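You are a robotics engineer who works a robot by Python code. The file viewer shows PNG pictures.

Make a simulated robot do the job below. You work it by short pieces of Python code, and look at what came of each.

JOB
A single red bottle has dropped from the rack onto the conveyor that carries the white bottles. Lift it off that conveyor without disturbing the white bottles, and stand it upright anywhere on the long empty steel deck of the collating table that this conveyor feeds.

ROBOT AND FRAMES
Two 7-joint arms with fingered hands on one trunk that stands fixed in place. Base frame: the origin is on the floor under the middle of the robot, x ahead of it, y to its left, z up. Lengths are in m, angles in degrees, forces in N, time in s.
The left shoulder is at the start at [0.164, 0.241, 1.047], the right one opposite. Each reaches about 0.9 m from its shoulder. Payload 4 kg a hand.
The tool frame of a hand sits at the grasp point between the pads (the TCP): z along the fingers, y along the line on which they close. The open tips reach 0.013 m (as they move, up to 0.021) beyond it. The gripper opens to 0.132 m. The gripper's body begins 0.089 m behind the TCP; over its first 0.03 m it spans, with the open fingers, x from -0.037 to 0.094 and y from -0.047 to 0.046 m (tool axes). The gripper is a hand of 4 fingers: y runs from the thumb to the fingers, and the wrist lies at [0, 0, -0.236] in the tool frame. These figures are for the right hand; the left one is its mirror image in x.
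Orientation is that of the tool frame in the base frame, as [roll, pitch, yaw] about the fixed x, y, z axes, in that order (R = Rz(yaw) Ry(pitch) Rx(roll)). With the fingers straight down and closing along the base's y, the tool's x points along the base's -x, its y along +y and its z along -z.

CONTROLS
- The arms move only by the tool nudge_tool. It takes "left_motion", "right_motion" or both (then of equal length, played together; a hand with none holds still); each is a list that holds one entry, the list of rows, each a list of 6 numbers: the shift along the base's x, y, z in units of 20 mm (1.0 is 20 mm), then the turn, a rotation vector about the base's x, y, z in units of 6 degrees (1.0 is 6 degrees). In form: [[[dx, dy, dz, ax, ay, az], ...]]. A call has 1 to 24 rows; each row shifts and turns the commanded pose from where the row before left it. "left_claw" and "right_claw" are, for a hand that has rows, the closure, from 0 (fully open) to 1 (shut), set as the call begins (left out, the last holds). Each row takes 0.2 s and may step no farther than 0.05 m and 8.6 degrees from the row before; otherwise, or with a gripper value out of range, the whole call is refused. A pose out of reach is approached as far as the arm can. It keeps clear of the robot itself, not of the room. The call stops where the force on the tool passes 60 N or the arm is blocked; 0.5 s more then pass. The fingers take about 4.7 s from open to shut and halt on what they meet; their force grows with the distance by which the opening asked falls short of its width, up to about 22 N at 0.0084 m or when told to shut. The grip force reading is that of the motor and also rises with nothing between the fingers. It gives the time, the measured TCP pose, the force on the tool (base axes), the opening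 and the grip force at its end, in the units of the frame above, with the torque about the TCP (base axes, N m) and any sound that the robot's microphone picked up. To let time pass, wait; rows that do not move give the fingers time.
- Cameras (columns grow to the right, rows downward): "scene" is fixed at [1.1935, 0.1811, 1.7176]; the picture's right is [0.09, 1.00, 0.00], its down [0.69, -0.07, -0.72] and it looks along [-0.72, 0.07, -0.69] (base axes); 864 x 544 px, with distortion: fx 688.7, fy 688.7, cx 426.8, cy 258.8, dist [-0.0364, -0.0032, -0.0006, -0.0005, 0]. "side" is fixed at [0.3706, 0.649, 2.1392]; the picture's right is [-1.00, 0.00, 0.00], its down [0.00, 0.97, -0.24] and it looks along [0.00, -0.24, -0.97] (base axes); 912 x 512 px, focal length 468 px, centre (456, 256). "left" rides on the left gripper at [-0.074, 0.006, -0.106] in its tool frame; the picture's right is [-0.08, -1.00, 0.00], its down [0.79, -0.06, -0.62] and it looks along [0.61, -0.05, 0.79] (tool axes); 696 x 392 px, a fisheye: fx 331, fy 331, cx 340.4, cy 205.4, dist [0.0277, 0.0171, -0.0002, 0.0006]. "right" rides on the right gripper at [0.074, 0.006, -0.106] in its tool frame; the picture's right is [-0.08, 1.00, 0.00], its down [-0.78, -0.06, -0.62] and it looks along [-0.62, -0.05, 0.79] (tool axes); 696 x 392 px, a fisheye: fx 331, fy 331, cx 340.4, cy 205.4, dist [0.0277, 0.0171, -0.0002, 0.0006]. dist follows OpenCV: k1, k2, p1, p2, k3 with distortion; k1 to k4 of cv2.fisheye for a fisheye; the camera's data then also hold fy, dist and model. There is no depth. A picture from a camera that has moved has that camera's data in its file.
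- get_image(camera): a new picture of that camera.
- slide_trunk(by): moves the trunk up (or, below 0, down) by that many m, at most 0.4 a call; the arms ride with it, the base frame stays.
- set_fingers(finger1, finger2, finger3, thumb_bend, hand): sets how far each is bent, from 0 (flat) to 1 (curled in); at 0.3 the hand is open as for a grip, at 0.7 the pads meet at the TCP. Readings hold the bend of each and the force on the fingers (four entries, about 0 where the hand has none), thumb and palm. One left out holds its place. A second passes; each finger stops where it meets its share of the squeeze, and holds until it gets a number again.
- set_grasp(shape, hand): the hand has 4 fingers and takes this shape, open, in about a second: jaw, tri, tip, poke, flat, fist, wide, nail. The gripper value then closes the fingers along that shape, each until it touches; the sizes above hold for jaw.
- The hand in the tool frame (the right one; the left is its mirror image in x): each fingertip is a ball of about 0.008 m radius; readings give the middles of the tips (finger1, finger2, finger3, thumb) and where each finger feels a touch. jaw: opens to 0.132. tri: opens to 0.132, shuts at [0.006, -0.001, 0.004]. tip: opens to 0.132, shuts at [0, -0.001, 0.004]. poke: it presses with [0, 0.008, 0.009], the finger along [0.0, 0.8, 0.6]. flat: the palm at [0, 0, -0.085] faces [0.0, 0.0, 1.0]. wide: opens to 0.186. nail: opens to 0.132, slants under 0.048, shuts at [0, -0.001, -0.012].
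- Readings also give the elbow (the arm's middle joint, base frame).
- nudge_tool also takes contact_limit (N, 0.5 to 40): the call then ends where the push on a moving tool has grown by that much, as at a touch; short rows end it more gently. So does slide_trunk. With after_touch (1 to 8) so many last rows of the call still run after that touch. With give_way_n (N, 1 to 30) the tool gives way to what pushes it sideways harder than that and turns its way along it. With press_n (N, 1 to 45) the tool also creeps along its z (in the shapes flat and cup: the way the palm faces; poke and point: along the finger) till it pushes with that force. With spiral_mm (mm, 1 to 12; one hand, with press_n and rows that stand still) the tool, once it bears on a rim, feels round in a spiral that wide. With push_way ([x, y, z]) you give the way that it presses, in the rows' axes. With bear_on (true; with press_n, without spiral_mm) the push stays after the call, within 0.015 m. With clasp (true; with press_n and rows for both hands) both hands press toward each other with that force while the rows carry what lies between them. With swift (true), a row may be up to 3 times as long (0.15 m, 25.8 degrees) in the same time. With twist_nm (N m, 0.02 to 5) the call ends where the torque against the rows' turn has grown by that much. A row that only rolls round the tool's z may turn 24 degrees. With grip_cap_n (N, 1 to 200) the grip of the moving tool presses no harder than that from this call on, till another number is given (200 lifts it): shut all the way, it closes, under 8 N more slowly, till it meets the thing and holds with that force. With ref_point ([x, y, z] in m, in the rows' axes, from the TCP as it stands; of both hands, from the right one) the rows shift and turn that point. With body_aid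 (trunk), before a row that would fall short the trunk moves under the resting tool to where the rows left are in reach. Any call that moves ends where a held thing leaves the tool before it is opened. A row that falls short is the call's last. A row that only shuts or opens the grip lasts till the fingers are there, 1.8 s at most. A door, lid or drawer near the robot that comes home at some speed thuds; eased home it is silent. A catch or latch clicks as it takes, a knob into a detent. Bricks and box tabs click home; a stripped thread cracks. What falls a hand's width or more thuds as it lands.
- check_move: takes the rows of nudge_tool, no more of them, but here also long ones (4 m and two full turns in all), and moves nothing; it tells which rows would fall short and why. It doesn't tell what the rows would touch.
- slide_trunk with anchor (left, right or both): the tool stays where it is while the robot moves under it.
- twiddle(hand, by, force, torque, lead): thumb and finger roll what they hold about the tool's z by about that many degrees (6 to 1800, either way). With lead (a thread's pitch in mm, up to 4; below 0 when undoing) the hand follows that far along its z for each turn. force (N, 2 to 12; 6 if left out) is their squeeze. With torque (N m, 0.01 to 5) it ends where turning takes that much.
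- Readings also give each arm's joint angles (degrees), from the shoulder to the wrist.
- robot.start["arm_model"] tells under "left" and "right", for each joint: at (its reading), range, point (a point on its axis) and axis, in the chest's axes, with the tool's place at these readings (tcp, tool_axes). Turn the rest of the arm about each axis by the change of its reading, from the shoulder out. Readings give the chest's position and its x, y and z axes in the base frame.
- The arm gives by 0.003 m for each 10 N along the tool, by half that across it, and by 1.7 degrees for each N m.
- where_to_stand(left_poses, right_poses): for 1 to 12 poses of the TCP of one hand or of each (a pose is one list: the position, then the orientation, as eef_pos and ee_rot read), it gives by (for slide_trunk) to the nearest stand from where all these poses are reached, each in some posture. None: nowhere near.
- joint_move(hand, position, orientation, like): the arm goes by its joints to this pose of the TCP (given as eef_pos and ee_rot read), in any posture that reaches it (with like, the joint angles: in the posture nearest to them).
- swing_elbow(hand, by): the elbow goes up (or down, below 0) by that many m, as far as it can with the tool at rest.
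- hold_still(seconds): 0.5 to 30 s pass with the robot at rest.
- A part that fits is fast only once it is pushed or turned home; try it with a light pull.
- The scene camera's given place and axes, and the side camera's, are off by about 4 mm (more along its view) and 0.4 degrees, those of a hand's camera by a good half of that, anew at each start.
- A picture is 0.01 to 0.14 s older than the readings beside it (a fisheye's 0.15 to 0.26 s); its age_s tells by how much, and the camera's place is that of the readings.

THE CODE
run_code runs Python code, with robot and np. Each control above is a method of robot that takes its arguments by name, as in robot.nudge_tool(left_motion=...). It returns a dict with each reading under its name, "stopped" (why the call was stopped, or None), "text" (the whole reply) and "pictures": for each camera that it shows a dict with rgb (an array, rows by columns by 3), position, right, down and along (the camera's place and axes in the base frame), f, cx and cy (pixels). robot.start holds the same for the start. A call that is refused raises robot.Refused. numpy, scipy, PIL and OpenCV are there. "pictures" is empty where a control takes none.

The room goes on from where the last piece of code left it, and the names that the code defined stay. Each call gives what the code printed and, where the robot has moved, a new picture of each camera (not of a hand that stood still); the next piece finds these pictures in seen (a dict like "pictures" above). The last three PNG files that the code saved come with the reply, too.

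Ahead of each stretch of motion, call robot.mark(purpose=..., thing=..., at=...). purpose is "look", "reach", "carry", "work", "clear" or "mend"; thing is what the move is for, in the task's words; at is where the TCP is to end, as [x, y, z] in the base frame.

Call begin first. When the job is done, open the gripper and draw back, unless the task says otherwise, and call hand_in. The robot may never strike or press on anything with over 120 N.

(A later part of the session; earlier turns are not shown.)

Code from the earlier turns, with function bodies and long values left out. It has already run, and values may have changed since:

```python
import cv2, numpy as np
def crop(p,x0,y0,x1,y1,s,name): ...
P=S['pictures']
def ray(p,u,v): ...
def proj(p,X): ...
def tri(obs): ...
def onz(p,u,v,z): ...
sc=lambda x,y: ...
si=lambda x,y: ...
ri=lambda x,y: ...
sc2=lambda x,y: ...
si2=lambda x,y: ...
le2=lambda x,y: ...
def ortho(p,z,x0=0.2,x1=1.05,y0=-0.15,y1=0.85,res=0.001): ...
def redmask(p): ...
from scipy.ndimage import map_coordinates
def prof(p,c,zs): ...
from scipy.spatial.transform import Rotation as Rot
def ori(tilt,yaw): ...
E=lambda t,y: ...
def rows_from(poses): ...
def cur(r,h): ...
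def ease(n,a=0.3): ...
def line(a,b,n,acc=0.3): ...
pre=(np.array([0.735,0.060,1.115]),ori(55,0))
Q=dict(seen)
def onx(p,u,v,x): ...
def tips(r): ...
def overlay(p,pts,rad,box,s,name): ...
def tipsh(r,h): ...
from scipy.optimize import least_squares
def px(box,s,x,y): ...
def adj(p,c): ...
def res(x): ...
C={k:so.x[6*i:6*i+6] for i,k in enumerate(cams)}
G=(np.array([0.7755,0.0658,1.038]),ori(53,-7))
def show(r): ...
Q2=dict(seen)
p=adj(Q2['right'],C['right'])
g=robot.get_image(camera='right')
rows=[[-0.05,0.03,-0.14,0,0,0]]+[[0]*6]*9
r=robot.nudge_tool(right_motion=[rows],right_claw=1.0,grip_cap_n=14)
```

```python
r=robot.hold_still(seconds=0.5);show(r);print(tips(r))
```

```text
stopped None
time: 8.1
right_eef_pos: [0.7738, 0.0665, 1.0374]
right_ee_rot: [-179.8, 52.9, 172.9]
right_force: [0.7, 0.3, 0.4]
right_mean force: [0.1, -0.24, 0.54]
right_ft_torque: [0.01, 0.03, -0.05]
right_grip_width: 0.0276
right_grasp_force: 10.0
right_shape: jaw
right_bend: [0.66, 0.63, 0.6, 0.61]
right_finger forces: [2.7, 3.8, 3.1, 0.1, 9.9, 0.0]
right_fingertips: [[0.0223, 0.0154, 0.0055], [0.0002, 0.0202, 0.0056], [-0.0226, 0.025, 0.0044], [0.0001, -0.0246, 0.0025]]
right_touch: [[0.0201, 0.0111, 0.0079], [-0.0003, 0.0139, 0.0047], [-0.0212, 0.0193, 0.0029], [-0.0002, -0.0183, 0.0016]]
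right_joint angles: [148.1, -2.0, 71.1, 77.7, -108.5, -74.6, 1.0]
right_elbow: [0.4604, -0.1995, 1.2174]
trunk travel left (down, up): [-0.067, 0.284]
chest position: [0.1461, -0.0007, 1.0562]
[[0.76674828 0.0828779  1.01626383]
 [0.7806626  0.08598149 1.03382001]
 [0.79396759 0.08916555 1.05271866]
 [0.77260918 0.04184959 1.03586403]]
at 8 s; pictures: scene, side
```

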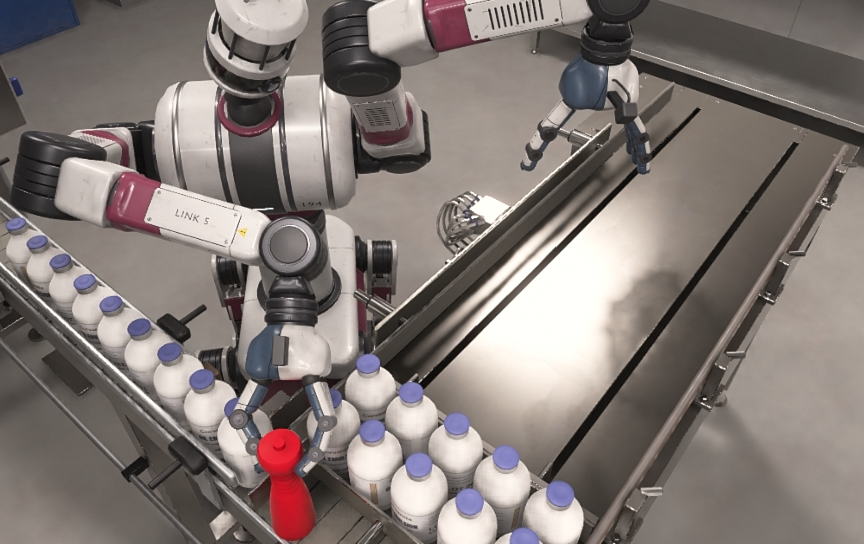

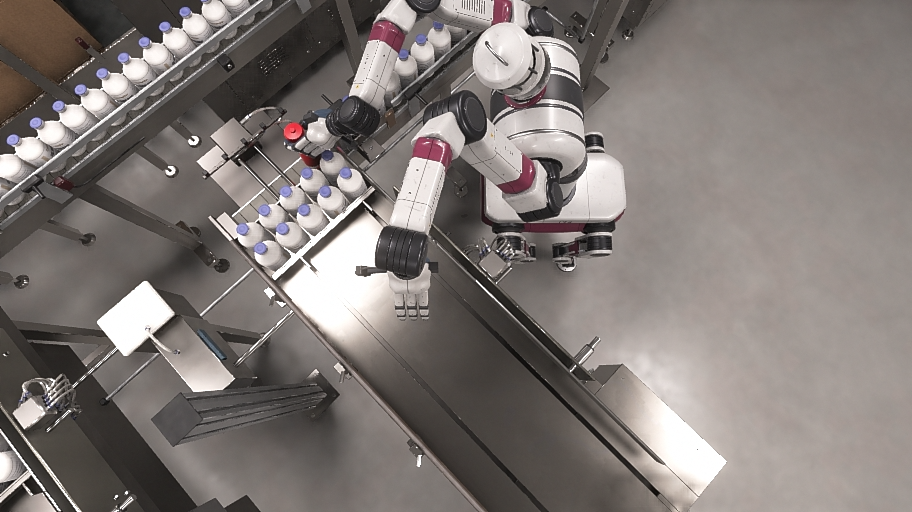

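```python
Gc=cur(r,'right')
L=(Gc[0]+[-0.004,0.006,0.175],Gc[1])
rows=rows_from(line(Gc,L,11,0.4))
ck=robot.check_move(right_motion=[rows])['text'];print(ck)
if 'every row' in ck:
    robot.mark(purpose='carry',thing='red bottle',at=[0.615,0.33,1.037])
    r=robot.nudge_tool(right_motion=[rows]);show(r)
```

```text
every row is in reach
right fingertips at the last pose, as now bent (base frame): [[0.762, 0.089, 1.19], [0.776, 0.091, 1.208], [0.79, 0.093, 1.227], [0.769, 0.047, 1.209]]
stopped None
time: 10.6
right_eef_pos: [0.769, 0.0727, 1.2113]
right_ee_rot: [-179.8, 53.1, 173.1]
right_force: [-0.1, 0.2, -0.9]
right_ft_torque: [0.03, 0.0, -0.01]
right_grip_width: 0.0267
right_grasp_force: 10.4
right_shape: jaw
right_bend: [0.66, 0.63, 0.6, 0.61]
right_finger forces: [1.9, 3.9, 3.0, 0.0, 9.2, 0.1]
right_fingertips: [[0.0233, 0.0147, 0.0052], [0.0, 0.0205, 0.006], [-0.0226, 0.025, 0.0044], [0.0001, -0.0246, 0.0025]]
right_touch: [[0.0201, 0.0107, 0.0078], [-0.0005, 0.0143, 0.0067], [-0.0208, 0.0188, 0.0032], [-0.0004, -0.018, 0.0008]]
right_joint angles: [158.2, -8.1, 79.5, 53.1, -96.5, -81.4, -22.7]
right_elbow: [0.419, -0.1642, 1.2646]
right joints allow a turn about the tool's z of: [200.0, -150.0]
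trunk travel left (down, up): [-0.067, 0.284]
chest position: [0.1461, -0.0007, 1.0562]
at 11 s; pictures: scene, right, side
```

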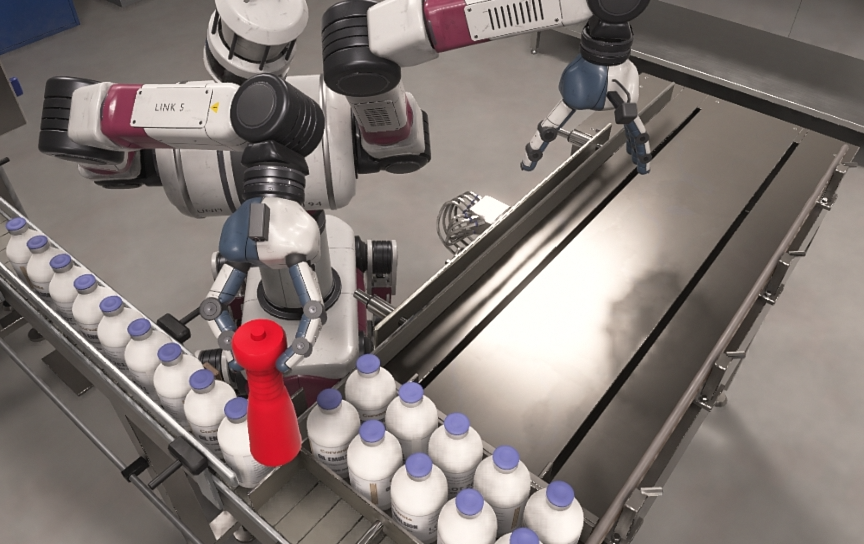

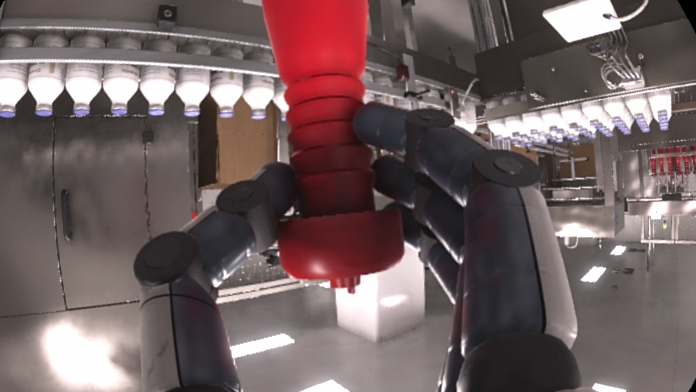

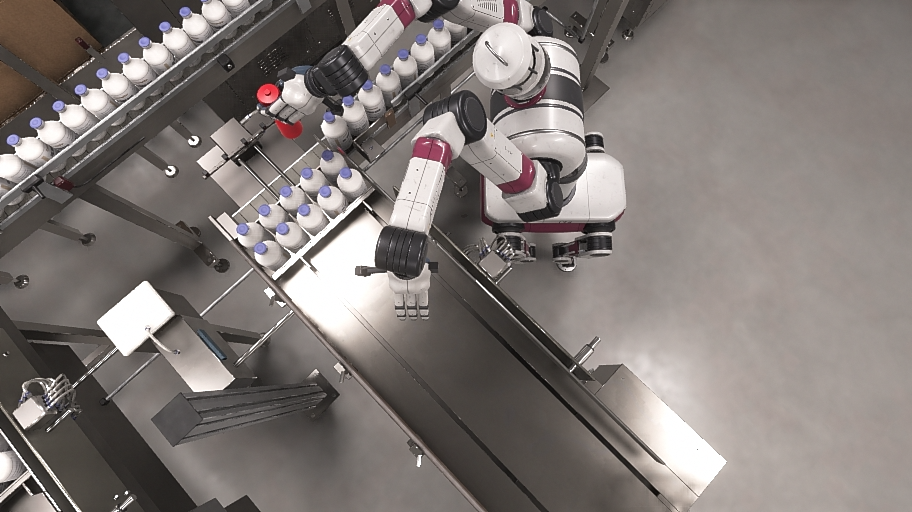

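```python
Q3=dict(seen)
crop(Q3['scene'],215,305,325,480,6,'a.png')
crop(Q3['side'],245,75,320,150,12,'b.png')
crop(Q3['right'],240,0,440,300,3,'c.png')
```

```text
at 11 s; pictures: a.png, b.png, c.png
```

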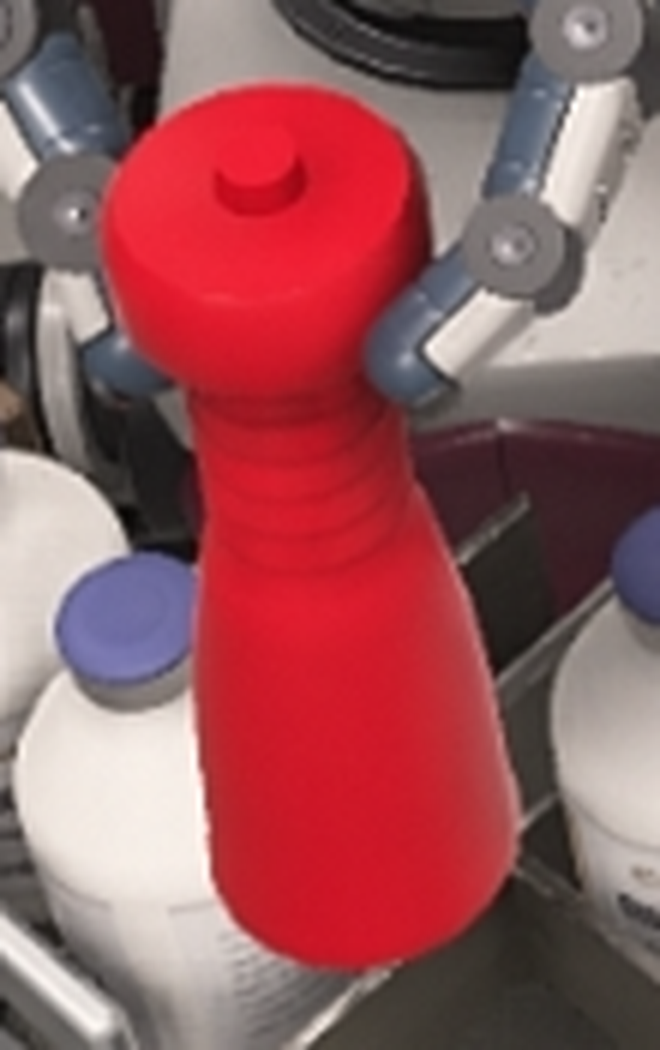

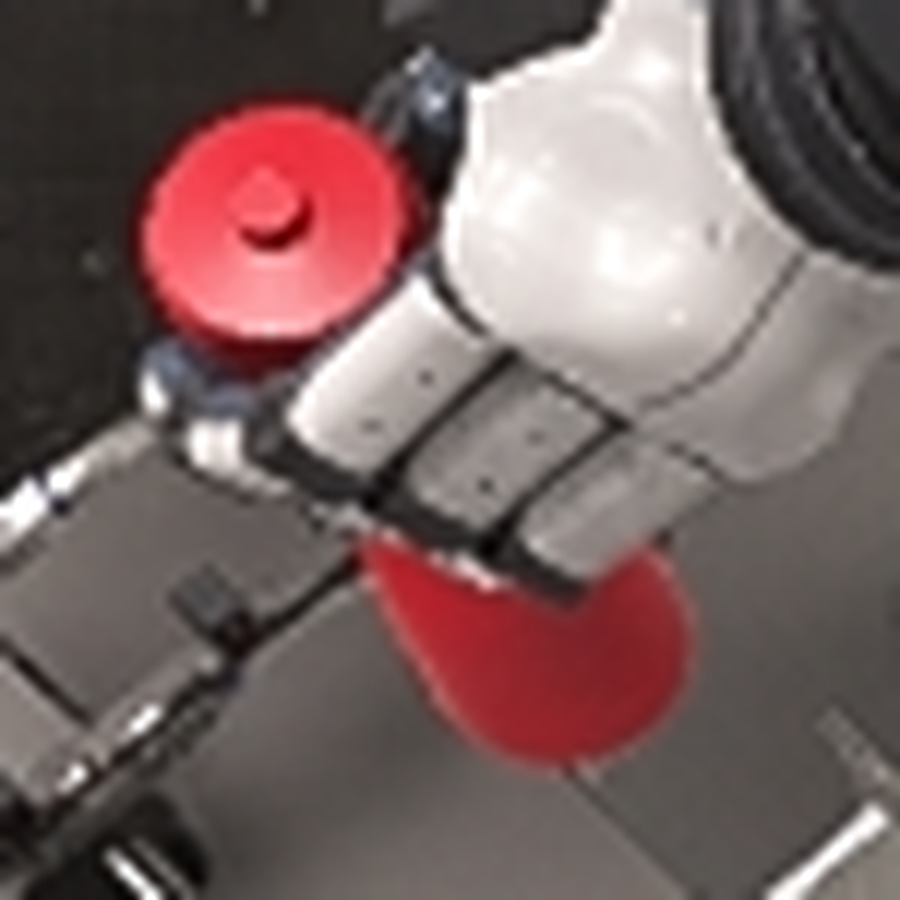

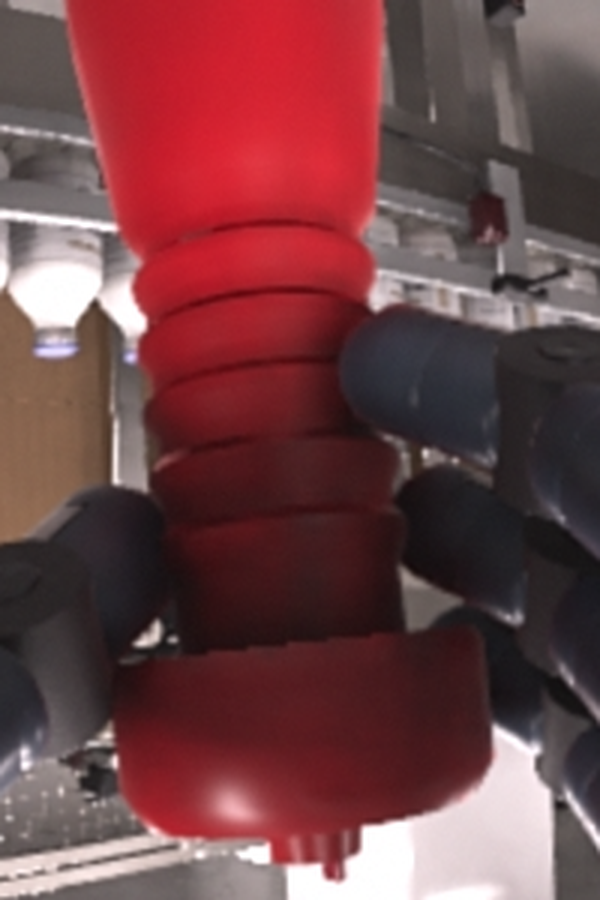

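```python
SC,SI=adj(P['scene'],C['scene']),adj(P['side'],C['side'])
def circ(c,ax,rad,n=360):
    a=np.cross(ax,[1,0,0]);a/=np.linalg.norm(a);b=np.cross(ax,a);t=np.linspace(0,2*np.pi,n)
    return c+rad*(np.outer(np.cos(t),a)+np.outer(np.sin(t),b))
def cres(p,c,ax,rad,pts):
    uv=proj(p,circ(c,ax,rad));m=uv.mean(0);o=[]
    an=np.arctan2(*(uv-m).T);rr=np.linalg.norm(uv-m,axis=1)
    return [np.linalg.norm(q-m)-np.interp(np.arctan2(*(q-m)),an,rr,period=2*np.pi) for q in np.array(pts)]
# base at start, upright
pts0=[sc(*q)[1:] for q in [(440,843),(485,854),(530,845),(570,815),(595,770),(385,785)]]
s0=least_squares(lambda x:cres(SC,np.array([0.7755,0.064,x[0]]),np.array([0,0,1.]),x[1],pts0),[0.9,0.025],x_scale=.01);print('start base',s0.x,s0.fun.round(1))
top=tri([(SC,*px((215,305),6,257,160)),(SI,*px((245,75),12,266,203)),(adj(Q3['right'],C['right']),*px((240,0),3,316,856))]);print(top);top=top[0]
pa=[px((215,305),6,*q) for q in [(213,880),(245,930),(300,962),(360,970),(430,950),(490,905),(516,850)]]
pb=[px((245,75),12,*q) for q in [(480,745),(550,769),(620,755),(675,700),(692,640),(680,580)]]
def f(x):
    ax=top-x[:3];ax/=np.linalg.norm(ax);return np.r_[cres(SC,x[:3],ax,x[3],pa),cres(SI,x[:3],ax,x[3],pb)]
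s1=least_squares(f,[0.77,0.06,1.07,0.025],x_scale=.01);base=s1.x[:3];ax=top-base
print(s1.x.round(4),s1.fun.round(1),'len',np.linalg.norm(ax),'tilt deg',np.degrees(ax[:2]/ax[2]))
hp=adj(Q3['right'],C['right'])
for q in [(225,5),(255,275),(283,535),(303,740)]: print(onx(hp,*px((240,0),3,*q),0.771))
```

```text
start base [0.89887985 0.02716121] [-0.5  0.1  0.5  0.1 -0.4  0.3]
(array([0.7696, 0.0726, 1.2492]), [0.0005, 0.0003, 0.0005])
[0.7768 0.0628 1.0743 0.0271] [ 0.2 -0.3 -0.1  0.2  0.   0.2 -0.2 -0.   0.1  0.1 -0.2 -0.2  0.3] len 0.17531623373685035 tilt deg [-2.34513998  3.21904832]
[0.771  0.0664 1.1284]
[0.771  0.0688 1.1722]
[0.771  0.0706 1.2077]
[0.771  0.0716 1.2344]
at 11 s; pictures: none, as the robot has not moved
```

```python
from scipy.interpolate import PchipInterpolator
H=cur(r,'right');axn=ax/np.linalg.norm(ax)
base_t=H[1].inv().apply(base-H[0]);ax_t=H[1].inv().apply(axn)
cv=np.cross(axn,[0,0,1]);Rc=Rot.from_rotvec(cv/np.linalg.norm(cv)*np.arcsin(np.linalg.norm(cv)))
Rup=Rc*H[1]   # upright at yaw -7
def pose_for(b,dyaw,lean=0,fix=1):
    R=Rot.from_euler('z',dyaw,degrees=True)*Rot.from_rotvec(Rc.as_rotvec()*fix)*H[1]*Rot.from_euler('y',-lean,degrees=True)
    return (np.array(b)-R.apply(base_t),R)
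whites=np.array([[0.6951+0.049*i-0.048*j,0.116+0.049*i+0.048*j] for i in range(5) for j in range(2)])
def carry(bx,by,dy,n=22,zend=0.914):
    K=np.array([[*base,0,0,0],[0.715,0.185,1.078,dy*0.5,0.5,0.4],[bx+0.025,by-0.04,1.062,dy*0.92,2,0.8],[bx+0.003,by-0.006,1.0,dy,1.5,1],[bx,by,zend,dy,0,1]])
    d=np.r_[0,np.cumsum(np.linalg.norm(np.diff(K[:,:3],axis=0),axis=1))];I=PchipInterpolator(d/d[-1],K)
    V=I(ease(n,0.25))
    cl=min(np.hypot(max(0,np.linalg.norm(whites-v[:2],axis=1).min()-0.027-0.034),max(0,v[2]-1.037)) for v in V)
    return [pose_for(v[:3],*v[3:]) for v in V],cl
for bx,by,dy in [(0.62,0.325,70),(0.615,0.335,70),(0.615,0.335,76),(0.61,0.345,72),(0.61,0.32,70),(0.60,0.335,72)]:
    W,cl=carry(bx,by,dy);e=pose_for([bx,by,0.897],dy)
    W2=W+[e,(e[0]+[-0.03,-0.06,0.10],e[1])]
    print(bx,by,dy,round(cl,3),e[0].round(3),robot.check_move(right_motion=[rows_from(W2)])['text'].split('\n')[0][:170])
```

```text
0.62 0.325 70 0.031 [0.617 0.324 1.035] every row is in reach
0.615 0.335 70 0.034 [0.612 0.334 1.035] every row is in reach
0.615 0.335 76 0.034 [0.612 0.333 1.035] every row is in reach
0.61 0.345 72 0.035 [0.607 0.344 1.035] every row is in reach
0.61 0.32 70 0.032 [0.607 0.319 1.035] every row is in reach
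0.6 0.335 72 0.035 [0.597 0.334 1.035] every row is in reach
at 11 s; pictures: scene, side
```

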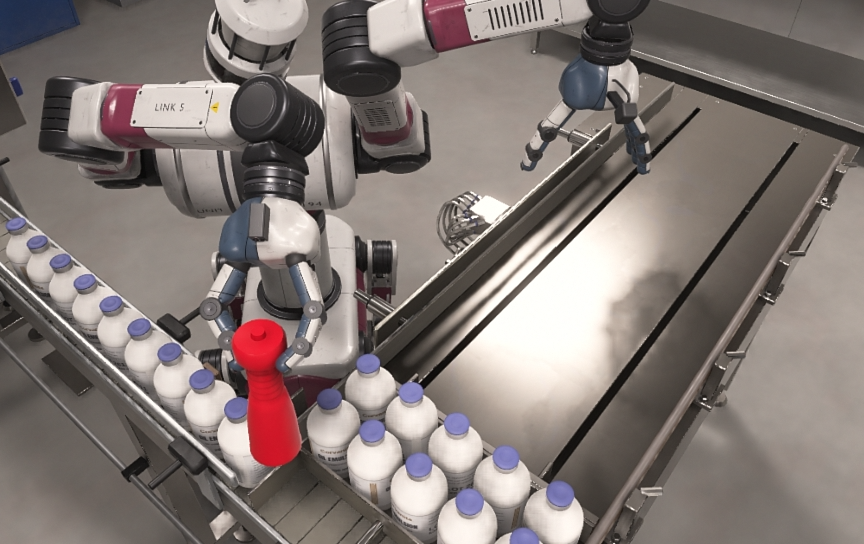

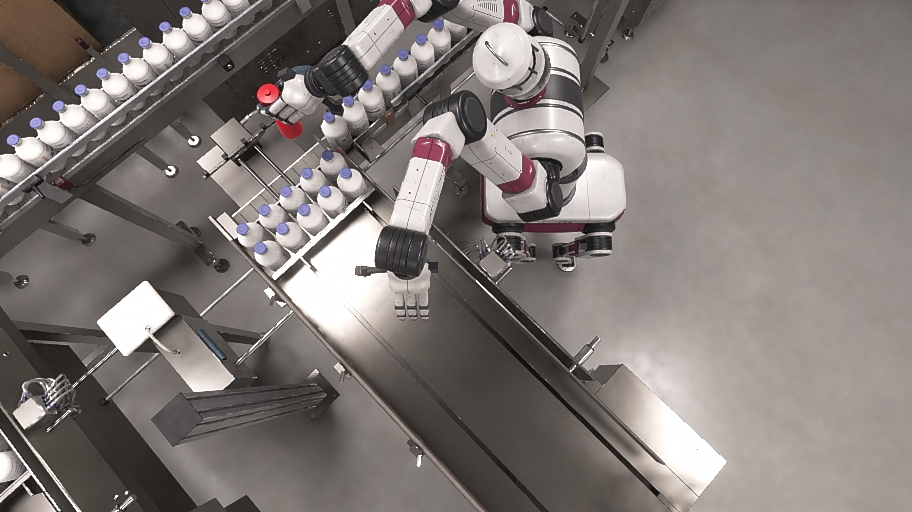

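```python
W,cl=carry(0.615,0.335,70);rows=rows_from(W)
A=np.array(rows);print(np.linalg.norm(A[:,:3],axis=1).max()*.02,np.linalg.norm(A[:,3:],axis=1).max()*6)
robot.mark(purpose='carry',thing='red bottle',at=[0.612,0.334,1.037])
r=robot.nudge_tool(right_motion=[rows]);show(r)
h=cur(r,'right');print('base',h[0]+h[1].apply(base_t),'axis',h[1].apply(ax_t),W[-1][0]);print(r['left_eef_pos'],r['left_force'])
```

```text
0.029160227398557285 6.68420529362819
stopped None
time: 15.3
right_eef_pos: [0.6136, 0.3322, 1.0526]
right_ee_rot: [175.4, 50.5, -120.8]
right_force: [-0.2, 0.1, -0.4]
right_ft_torque: [-0.01, 0.01, 0.0]
right_grip_width: 0.0226
right_grasp_force: 9.7
right_shape: jaw
right_bend: [0.69, 0.63, 0.64, 0.62]
right_finger forces: [1.1, 6.6, 1.3, 0.0, 8.9, 0.0]
right_fingertips: [[0.0236, 0.0113, 0.0044], [-0.0004, 0.0203, 0.0046], [-0.0233, 0.0197, 0.0044], [-0.0005, -0.0227, 0.0039]]
right_touch: [[0.0186, 0.0097, 0.0119], [-0.0002, 0.0145, 0.0052], [-0.0205, 0.0197, -0.0049], [-0.0003, -0.0147, 0.0046]]
right_joint angles: [136.5, -11.5, 93.6, 70.8, -90.7, -48.3, -61.0]
right_elbow: [0.4754, -0.1423, 1.159]
right joints allow a turn about the tool's z of: [230.0, -110.0]
trunk travel left (down, up): [-0.067, 0.284]
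chest position: [0.1466, -0.0007, 1.0558]
base [0.61635241 0.33405812 0.91506779] axis [ 5.38848027e-04 -4.41897088e-03  9.99990091e-01] [0.61217643 0.333743   1.05153757]
[0.454, 0.47, 1.19] [0.4, 0.7, 0.0]
at 15 s; pictures: scene, right, side
```

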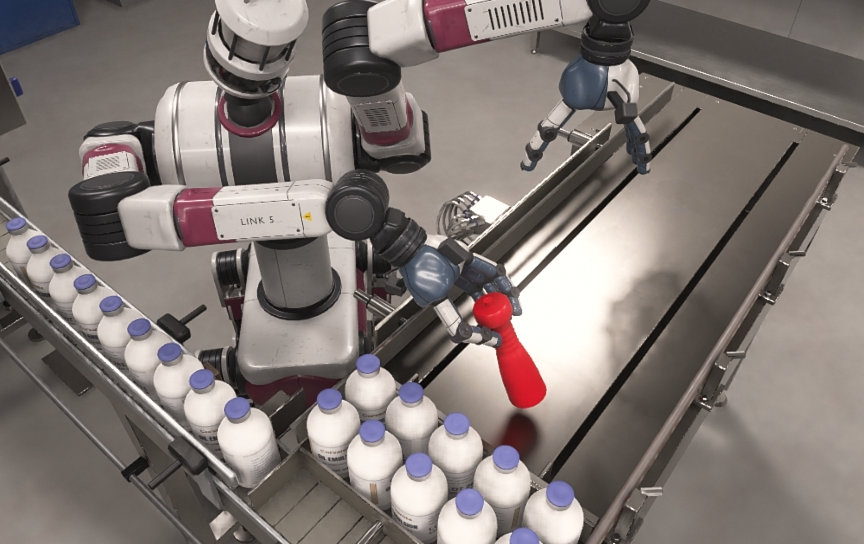

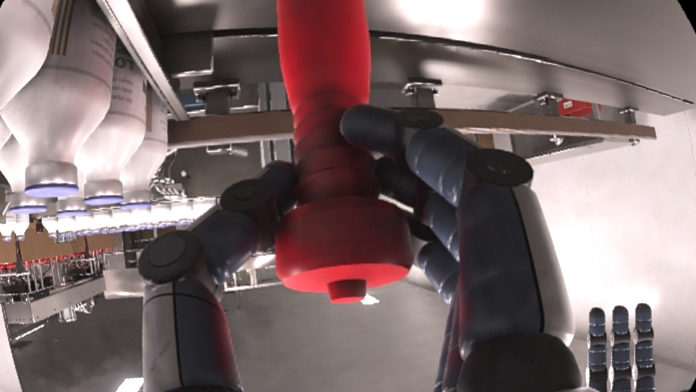

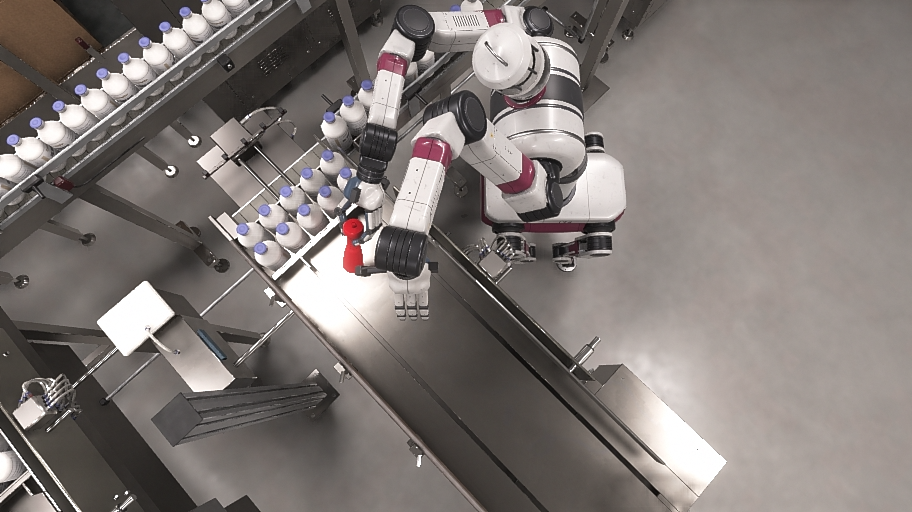

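```python
Q4=dict(seen)
crop(Q4['scene'],450,275,570,425,7,'a.png')
crop(Q4['side'],325,205,385,285,12,'b.png')
crop(Q4['right'],220,0,500,320,3,'c.png')
```

```text
at 15 s; pictures: a.png, b.png, c.png
```

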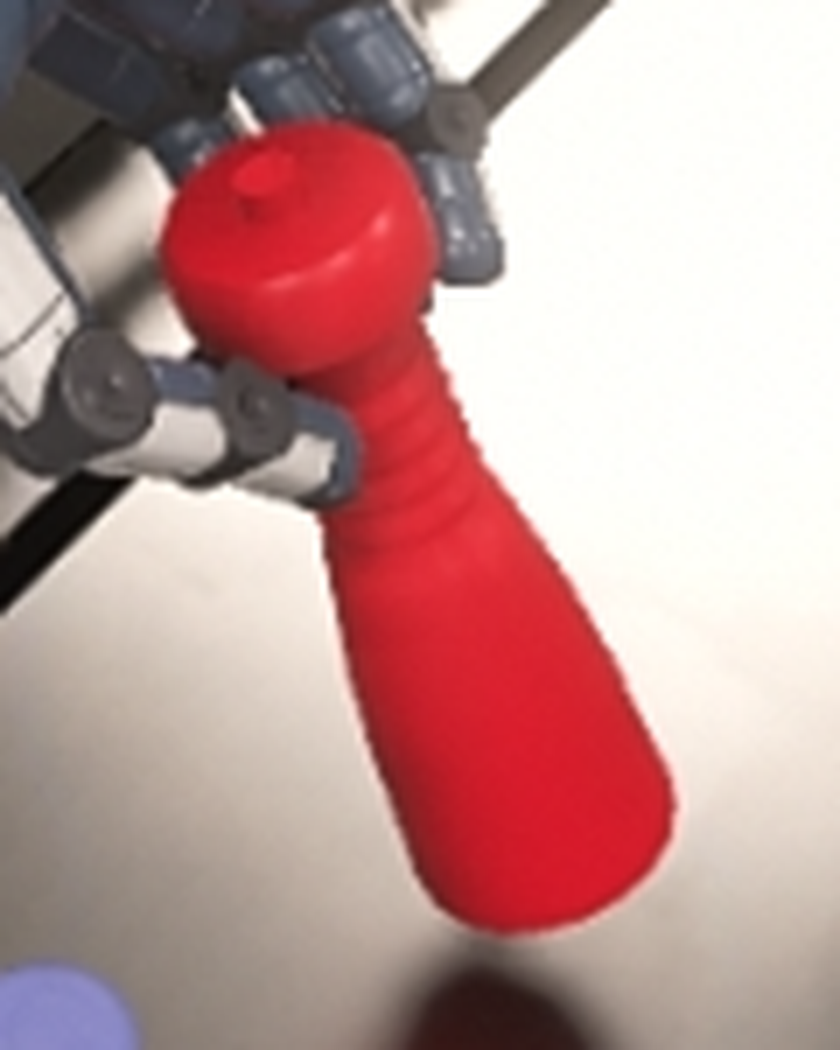

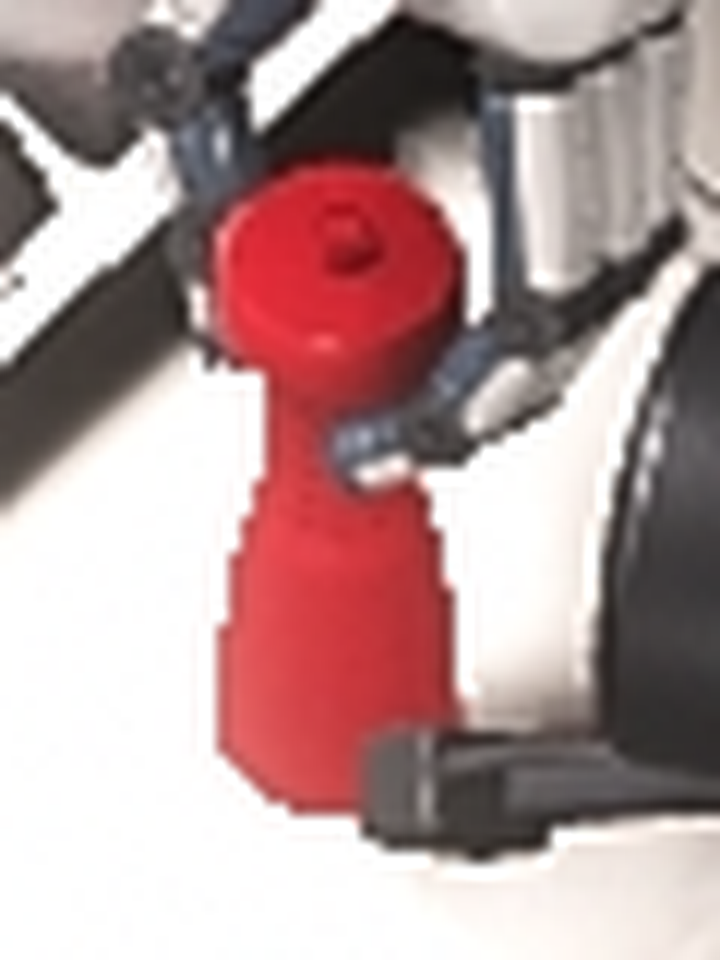

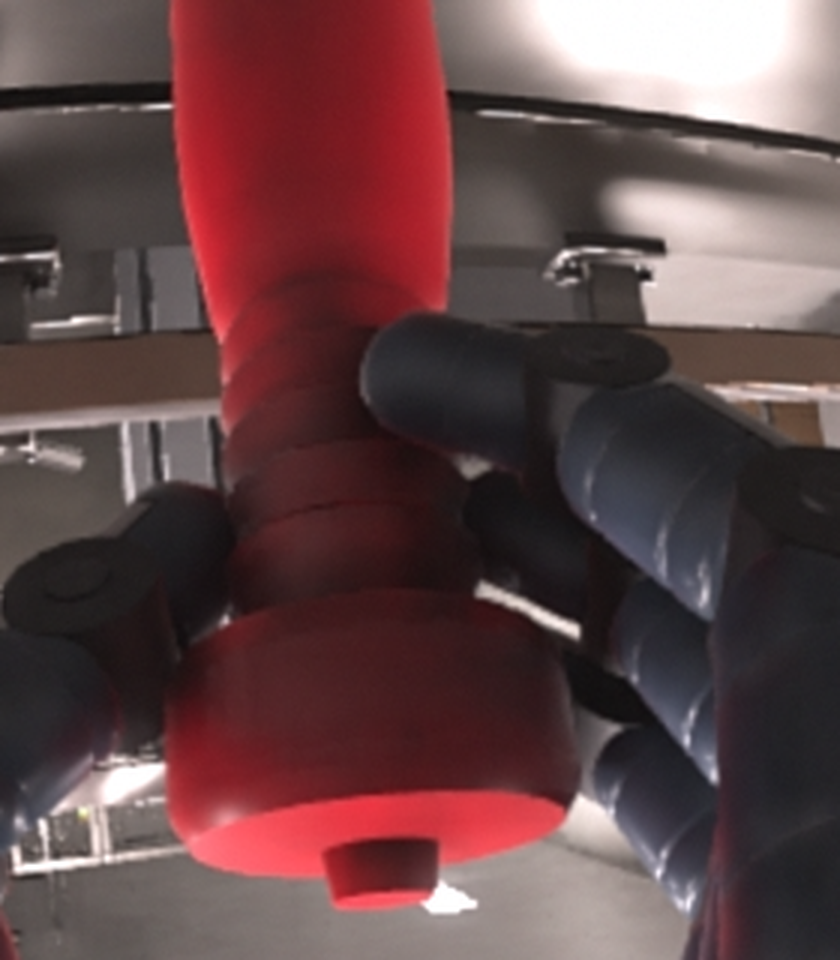

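```python
def fitb(top,pa,pb,x0):
    def f(x):
        ax=top-x;L=np.linalg.norm(ax);ax/=L;return np.r_[cres(SC,x,ax,0.0271,pa),cres(SI,x,ax,0.0265,pb) if len(pb) else [],(L-0.1753)/0.0007]
    s=least_squares(f,x0,x_scale=.01);a=top-s.x;a/=np.linalg.norm(a)
    print('base',s.x.round(4),'res',s.fun.round(1),'axis',a.round(3),'tilt',np.degrees(np.arccos(a[2])).round(1));return s.x,a
top=tri([(SC,*px((450,275),7,264,173)),(SI,*px((325,205),12,349,229)),(adj(Q4['right'],C['right']),*px((220,0),3,384,901))]);print(top);top=top[0]
pa=[px((450,275),7,*q) for q in [(430,900),(470,928),(520,933),(580,918),(635,885),(670,835)]]
pb=[px((325,205),12,*q) for q in [(222,750),(260,795),(330,812)]]
base,axn=fitb(top,pa,pb,[0.63,0.37,0.92])
H=cur(r,'right');print('axis in yawed frame',Rot.from_euler('z',-63,degrees=True).apply(axn),'tool',H[1].inv().apply(axn),H[1].inv().apply(base-H[0]),H[1].inv().apply(top-H[0]),ax_t)
```

```text
(array([0.6059, 0.3182, 1.0926]), [0.001, 0.0012, 0.001])
base [0.6382 0.3791 0.9314] res [-0.3  0.2  0.  -0.1  0.2  0.3 -0.3 -0.3 -0.7 -0. ] axis [-0.184 -0.347  0.919] tilt 23.2
axis in yawed frame [-0.39313464  0.00649426  0.91945798] tool [-0.45968801  0.05169427 -0.88657467] [ 0.05987136 -0.0065857   0.11772149] [-0.02070798  0.00247585 -0.0376874 ] [-0.76937807  0.04851333 -0.63694886]
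at 15 s; pictures: none, as the robot has not moved
```

```python
base_t=H[1].inv().apply(base-H[0]);ax_t=H[1].inv().apply(axn)
cv=np.cross(axn,[0,0,1]);Rc=Rot.from_rotvec(cv/np.linalg.norm(cv)*np.arcsin(np.linalg.norm(cv)))
for bx,by in [(0.615,0.335),(0.605,0.305),(0.595,0.295),(0.60,0.285)]:
    for dy in [-10,0,12]:
        e=pose_for([bx,by,0.912],dy);e2=pose_for([bx,by,0.897],dy)
        print(bx,by,dy,e[0].round(3),robot.check_move(right_motion=[rows_from([H,e,e2])])['text'].split('\n')[0][:230])
```

```text
0.615 0.335 -10 [0.615 0.334 1.044] right hand would fall short: row 1, 2 (row 1: the arm would meet the robot's body; short by 0.007 m and 21.0 degrees; no clear posture reaches the last pose from here; it does with the tool turned by [29.0, 1.0, 9.0] degrees about
0.615 0.335 0 [0.615 0.334 1.044] right hand would fall short: row 1, 2 (row 1: the arm would meet the robot's body; short by 0.007 m and 18.0 degrees; no clear posture reaches the last pose from here; it does with the tool turned by [28.0, 6.0, 9.0] degrees about
0.615 0.335 12 [0.615 0.334 1.044] right hand would fall short: row 1, 2 (row 1: the arm would meet the robot's body; short by 0.007 m and 21.0 degrees; no clear posture reaches the last pose from here; it does with the tool turned by [29.0, -8.0, -2.0] degrees abo
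0.605 0.305 -10 [0.605 0.304 1.044] right hand would fall short: row 1, 2 (row 1: the arm would meet the robot's body; short by 0.021 m and 16.0 degrees; no clear posture reaches the last pose from here; it does with the tool turned by [14.0, 1.0, 4.0] degrees about
0.605 0.305 0 [0.605 0.304 1.044] right hand would fall short: row 1, 2 (row 1: the arm would meet the robot's body; short by 0.021 m and 16.0 degrees; no clear posture reaches the last pose from here; it does with the tool turned by [14.0, 3.0, 4.0] degrees about
0.605 0.305 12 [0.605 0.304 1.044] right hand would fall short: row 1, 2 (row 1: the arm would meet the robot's body; short by 0.02 m and 17.0 degrees; no clear posture reaches the last pose from here; it does with the tool turned by [14.0, -4.0, -1.0] degrees abou
0.595 0.295 -10 [0.595 0.294 1.044] right hand would fall short: row 1, 2 (row 1: the arm would meet the robot's body; short by 0.024 m and 14.0 degrees; no clear posture reaches the last pose from here; it does with the tool turned by [14.0, 1.0, 4.0] degrees about
0.595 0.295 0 [0.595 0.294 1.044] right hand would fall short: row 1, 2 (row 1: the arm would meet the robot's body; short by 0.024 m and 13.0 degrees; no clear posture reaches the last pose from here; it does with the tool turned by [14.0, 3.0, 4.0] degrees about
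0.595 0.295 12 [0.595 0.294 1.044] right hand would fall short: row 1, 2 (row 1: the arm would meet the robot's body; short by 0.022 m and 14.0 degrees; no clear posture reaches the last pose from here; it does with the tool turned by [13.0, 6.0, 4.0] degrees about
0.6 0.285 -10 [0.6   0.284 1.044] right hand would fall short: row 1, 2 (row 1: the arm would meet the robot's body; short by 0.023 m and 11.0 degrees; no clear posture reaches the last pose from here; it does with the tool turned by [9.0, 10.0, 7.0] degrees about
0.6 0.285 0 [0.6   0.284 1.044] right hand would fall short: row 1, 2 (row 1: the arm would meet the robot's body; short by 0.02 m and 9.0 degrees; no clear posture reaches the last pose from here; it does with the tool turned by [14.0, 3.0, 4.0] degrees about t
0.6 0.285 12 [0.6   0.284 1.044] right hand would fall short: row 1, 2 (row 1: the arm would meet the robot's body; short by 0.021 m and 11.0 degrees; no clear posture reaches the last pose from here; it does with the tool turned by [13.0, 6.0, 4.0] degrees about
at 15 s; pictures: scene, side
```

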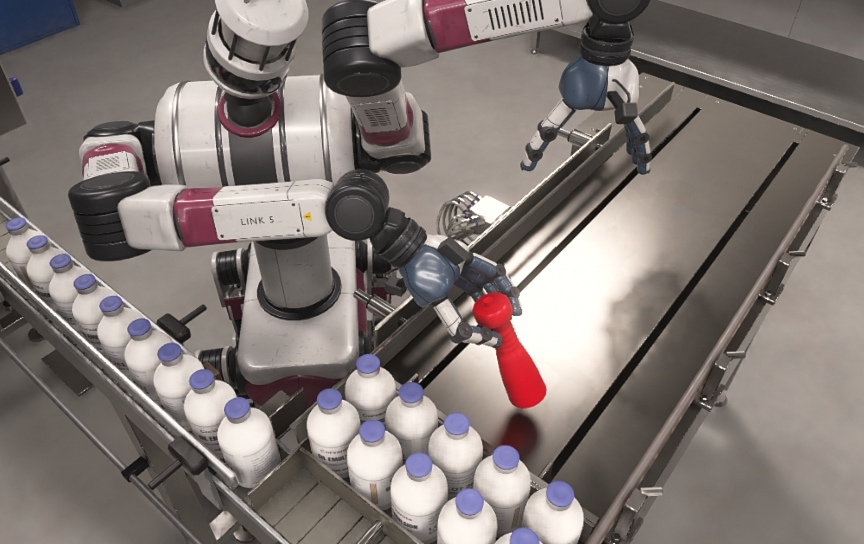

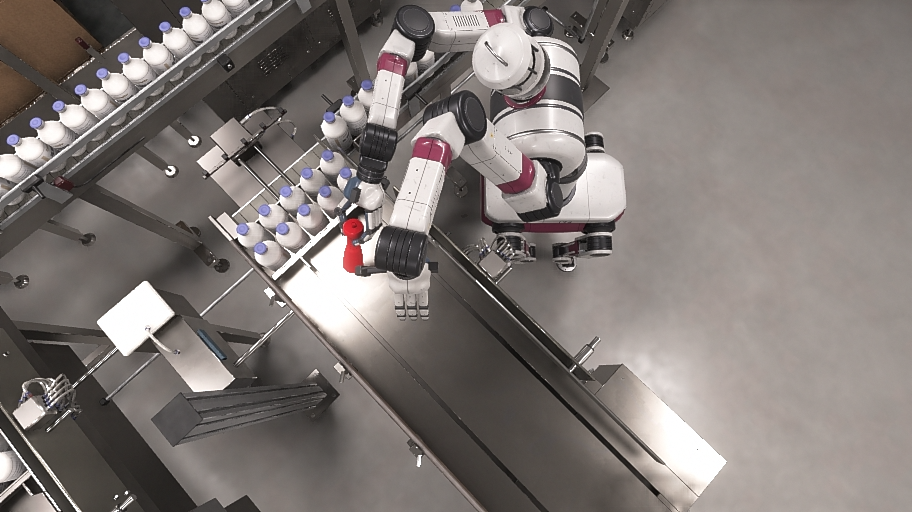

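```python
robot.mark(purpose='mend',thing='red bottle',at=[float(a) for a in H[0]])
r=robot.set_fingers(finger1=0.59,finger3=0.54,hand='right');show(r)
g=robot.get_image(camera='right');Q5r=g['pictures']['right'];crop(Q5r,220,0,500,320,3,'c.png')
```

```text
stopped None
time: 16.2
right_eef_pos: [0.6137, 0.3321, 1.0528]
right_ee_rot: [175.4, 50.5, -120.8]
right_force: [0.4, -1.3, 0.0]
right_mean force: [0.07, 0.07, -0.44]
right_ft_torque: [0.01, -0.07, 0.02]
right_grip_width: 0.033
right_grasp_force: 7.3
right_shape: fingers
right_bend: [0.63, 0.62, 0.57, 0.62]
right_finger forces: [0.0, 7.4, 0.0, 0.1, 7.4, 0.0]
right_fingertips: [[0.023, 0.0207, 0.0045], [0.0003, 0.0217, 0.0057], [-0.0233, 0.0298, 0.0045], [-0.0002, -0.0218, 0.0041]]
right_touch: [-, [0.0008, 0.0149, 0.0053], -, [-0.0004, -0.0151, 0.0042]]
right_joint angles: [136.5, -11.5, 93.6, 70.8, -90.7, -48.4, -61.0]
right_elbow: [0.4754, -0.1414, 1.1601]
trunk travel left (down, up): [-0.067, 0.284]
chest position: [0.1465, -0.0007, 1.0558]
at 16 s; pictures: scene, right, side, c.png
```

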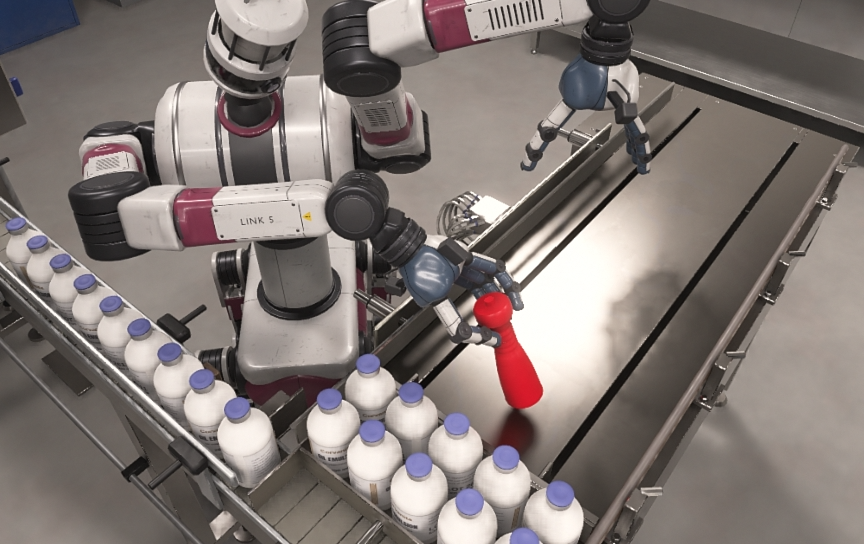

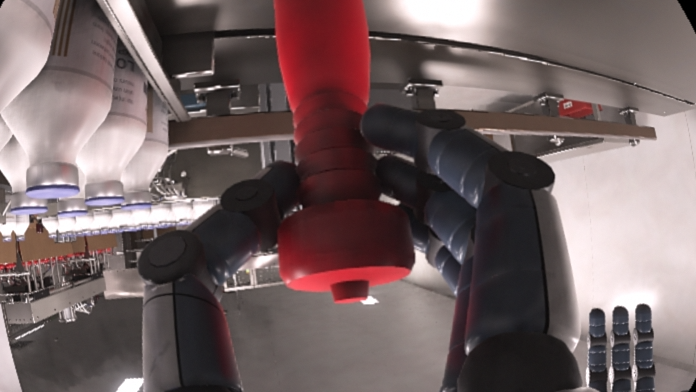

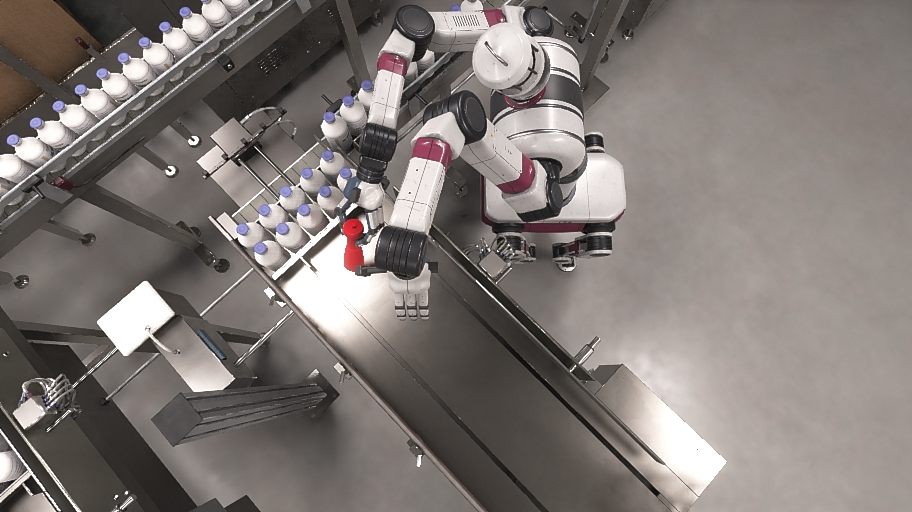

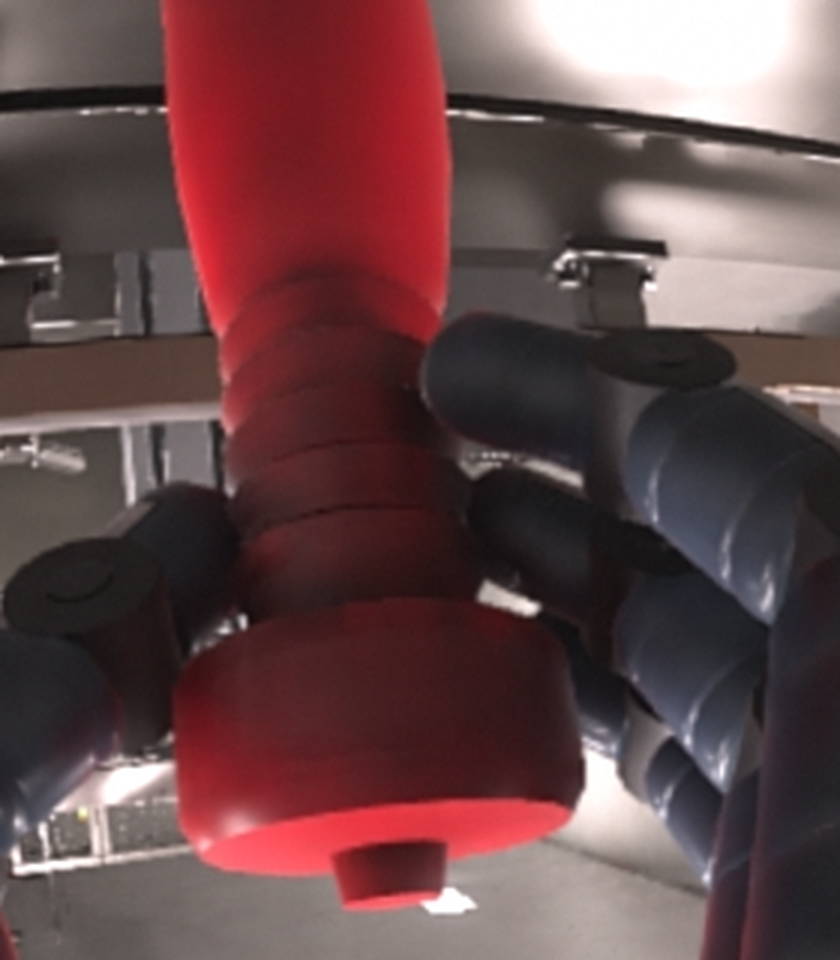

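```python
def edge_pts(p,c,ax,rad,span=70,n=13):
    # outline of the base, found along rays from its projected centre
    rgb=p['rgb'].astype(float);red=(rgb[...,0]-0.5*(rgb[...,1]+rgb[...,2]))
    uv=proj(p,circ(c,ax,rad));m=proj(p,c)[0];d=m-proj(p,c+0.05*ax)[0];a0=np.arctan2(d[1],d[0]);R=np.linalg.norm(uv-m,axis=1).max();o=[]
    for a in a0+np.radians(np.linspace(-span,span,n)):
        s=np.arange(0,R*1.8,0.1);q=m+np.outer(s,[np.cos(a),np.sin(a)]);v=map_coordinates(red,[q[:,1],q[:,0]],order=1)
        k=np.argmax(v<0.55*v[:20].mean());o.append(q[k])
    return o
Q5=dict(seen)
crop(Q5['scene'],450,275,570,425,7,'a.png')
crop(Q5['side'],325,205,385,285,12,'b.png')
pa=edge_pts(adj(Q5['scene'],C['scene']),base,axn,0.027);print(np.round(pa,1))
```

```text
[[542.1 391.8]
 [541.5 394.8]
 [540.1 397.5]
 [538.5 399.9]
 [536.6 401.9]
 [534.4 403.5]
 [532.1 404.9]
 [529.5 406.2]
 [526.8 407.1]
 [523.6 407.7]
 [520.2 407.9]
 [516.5 407.3]
 [513.1 405.5]]
at 16 s; pictures: a.png, b.png
```

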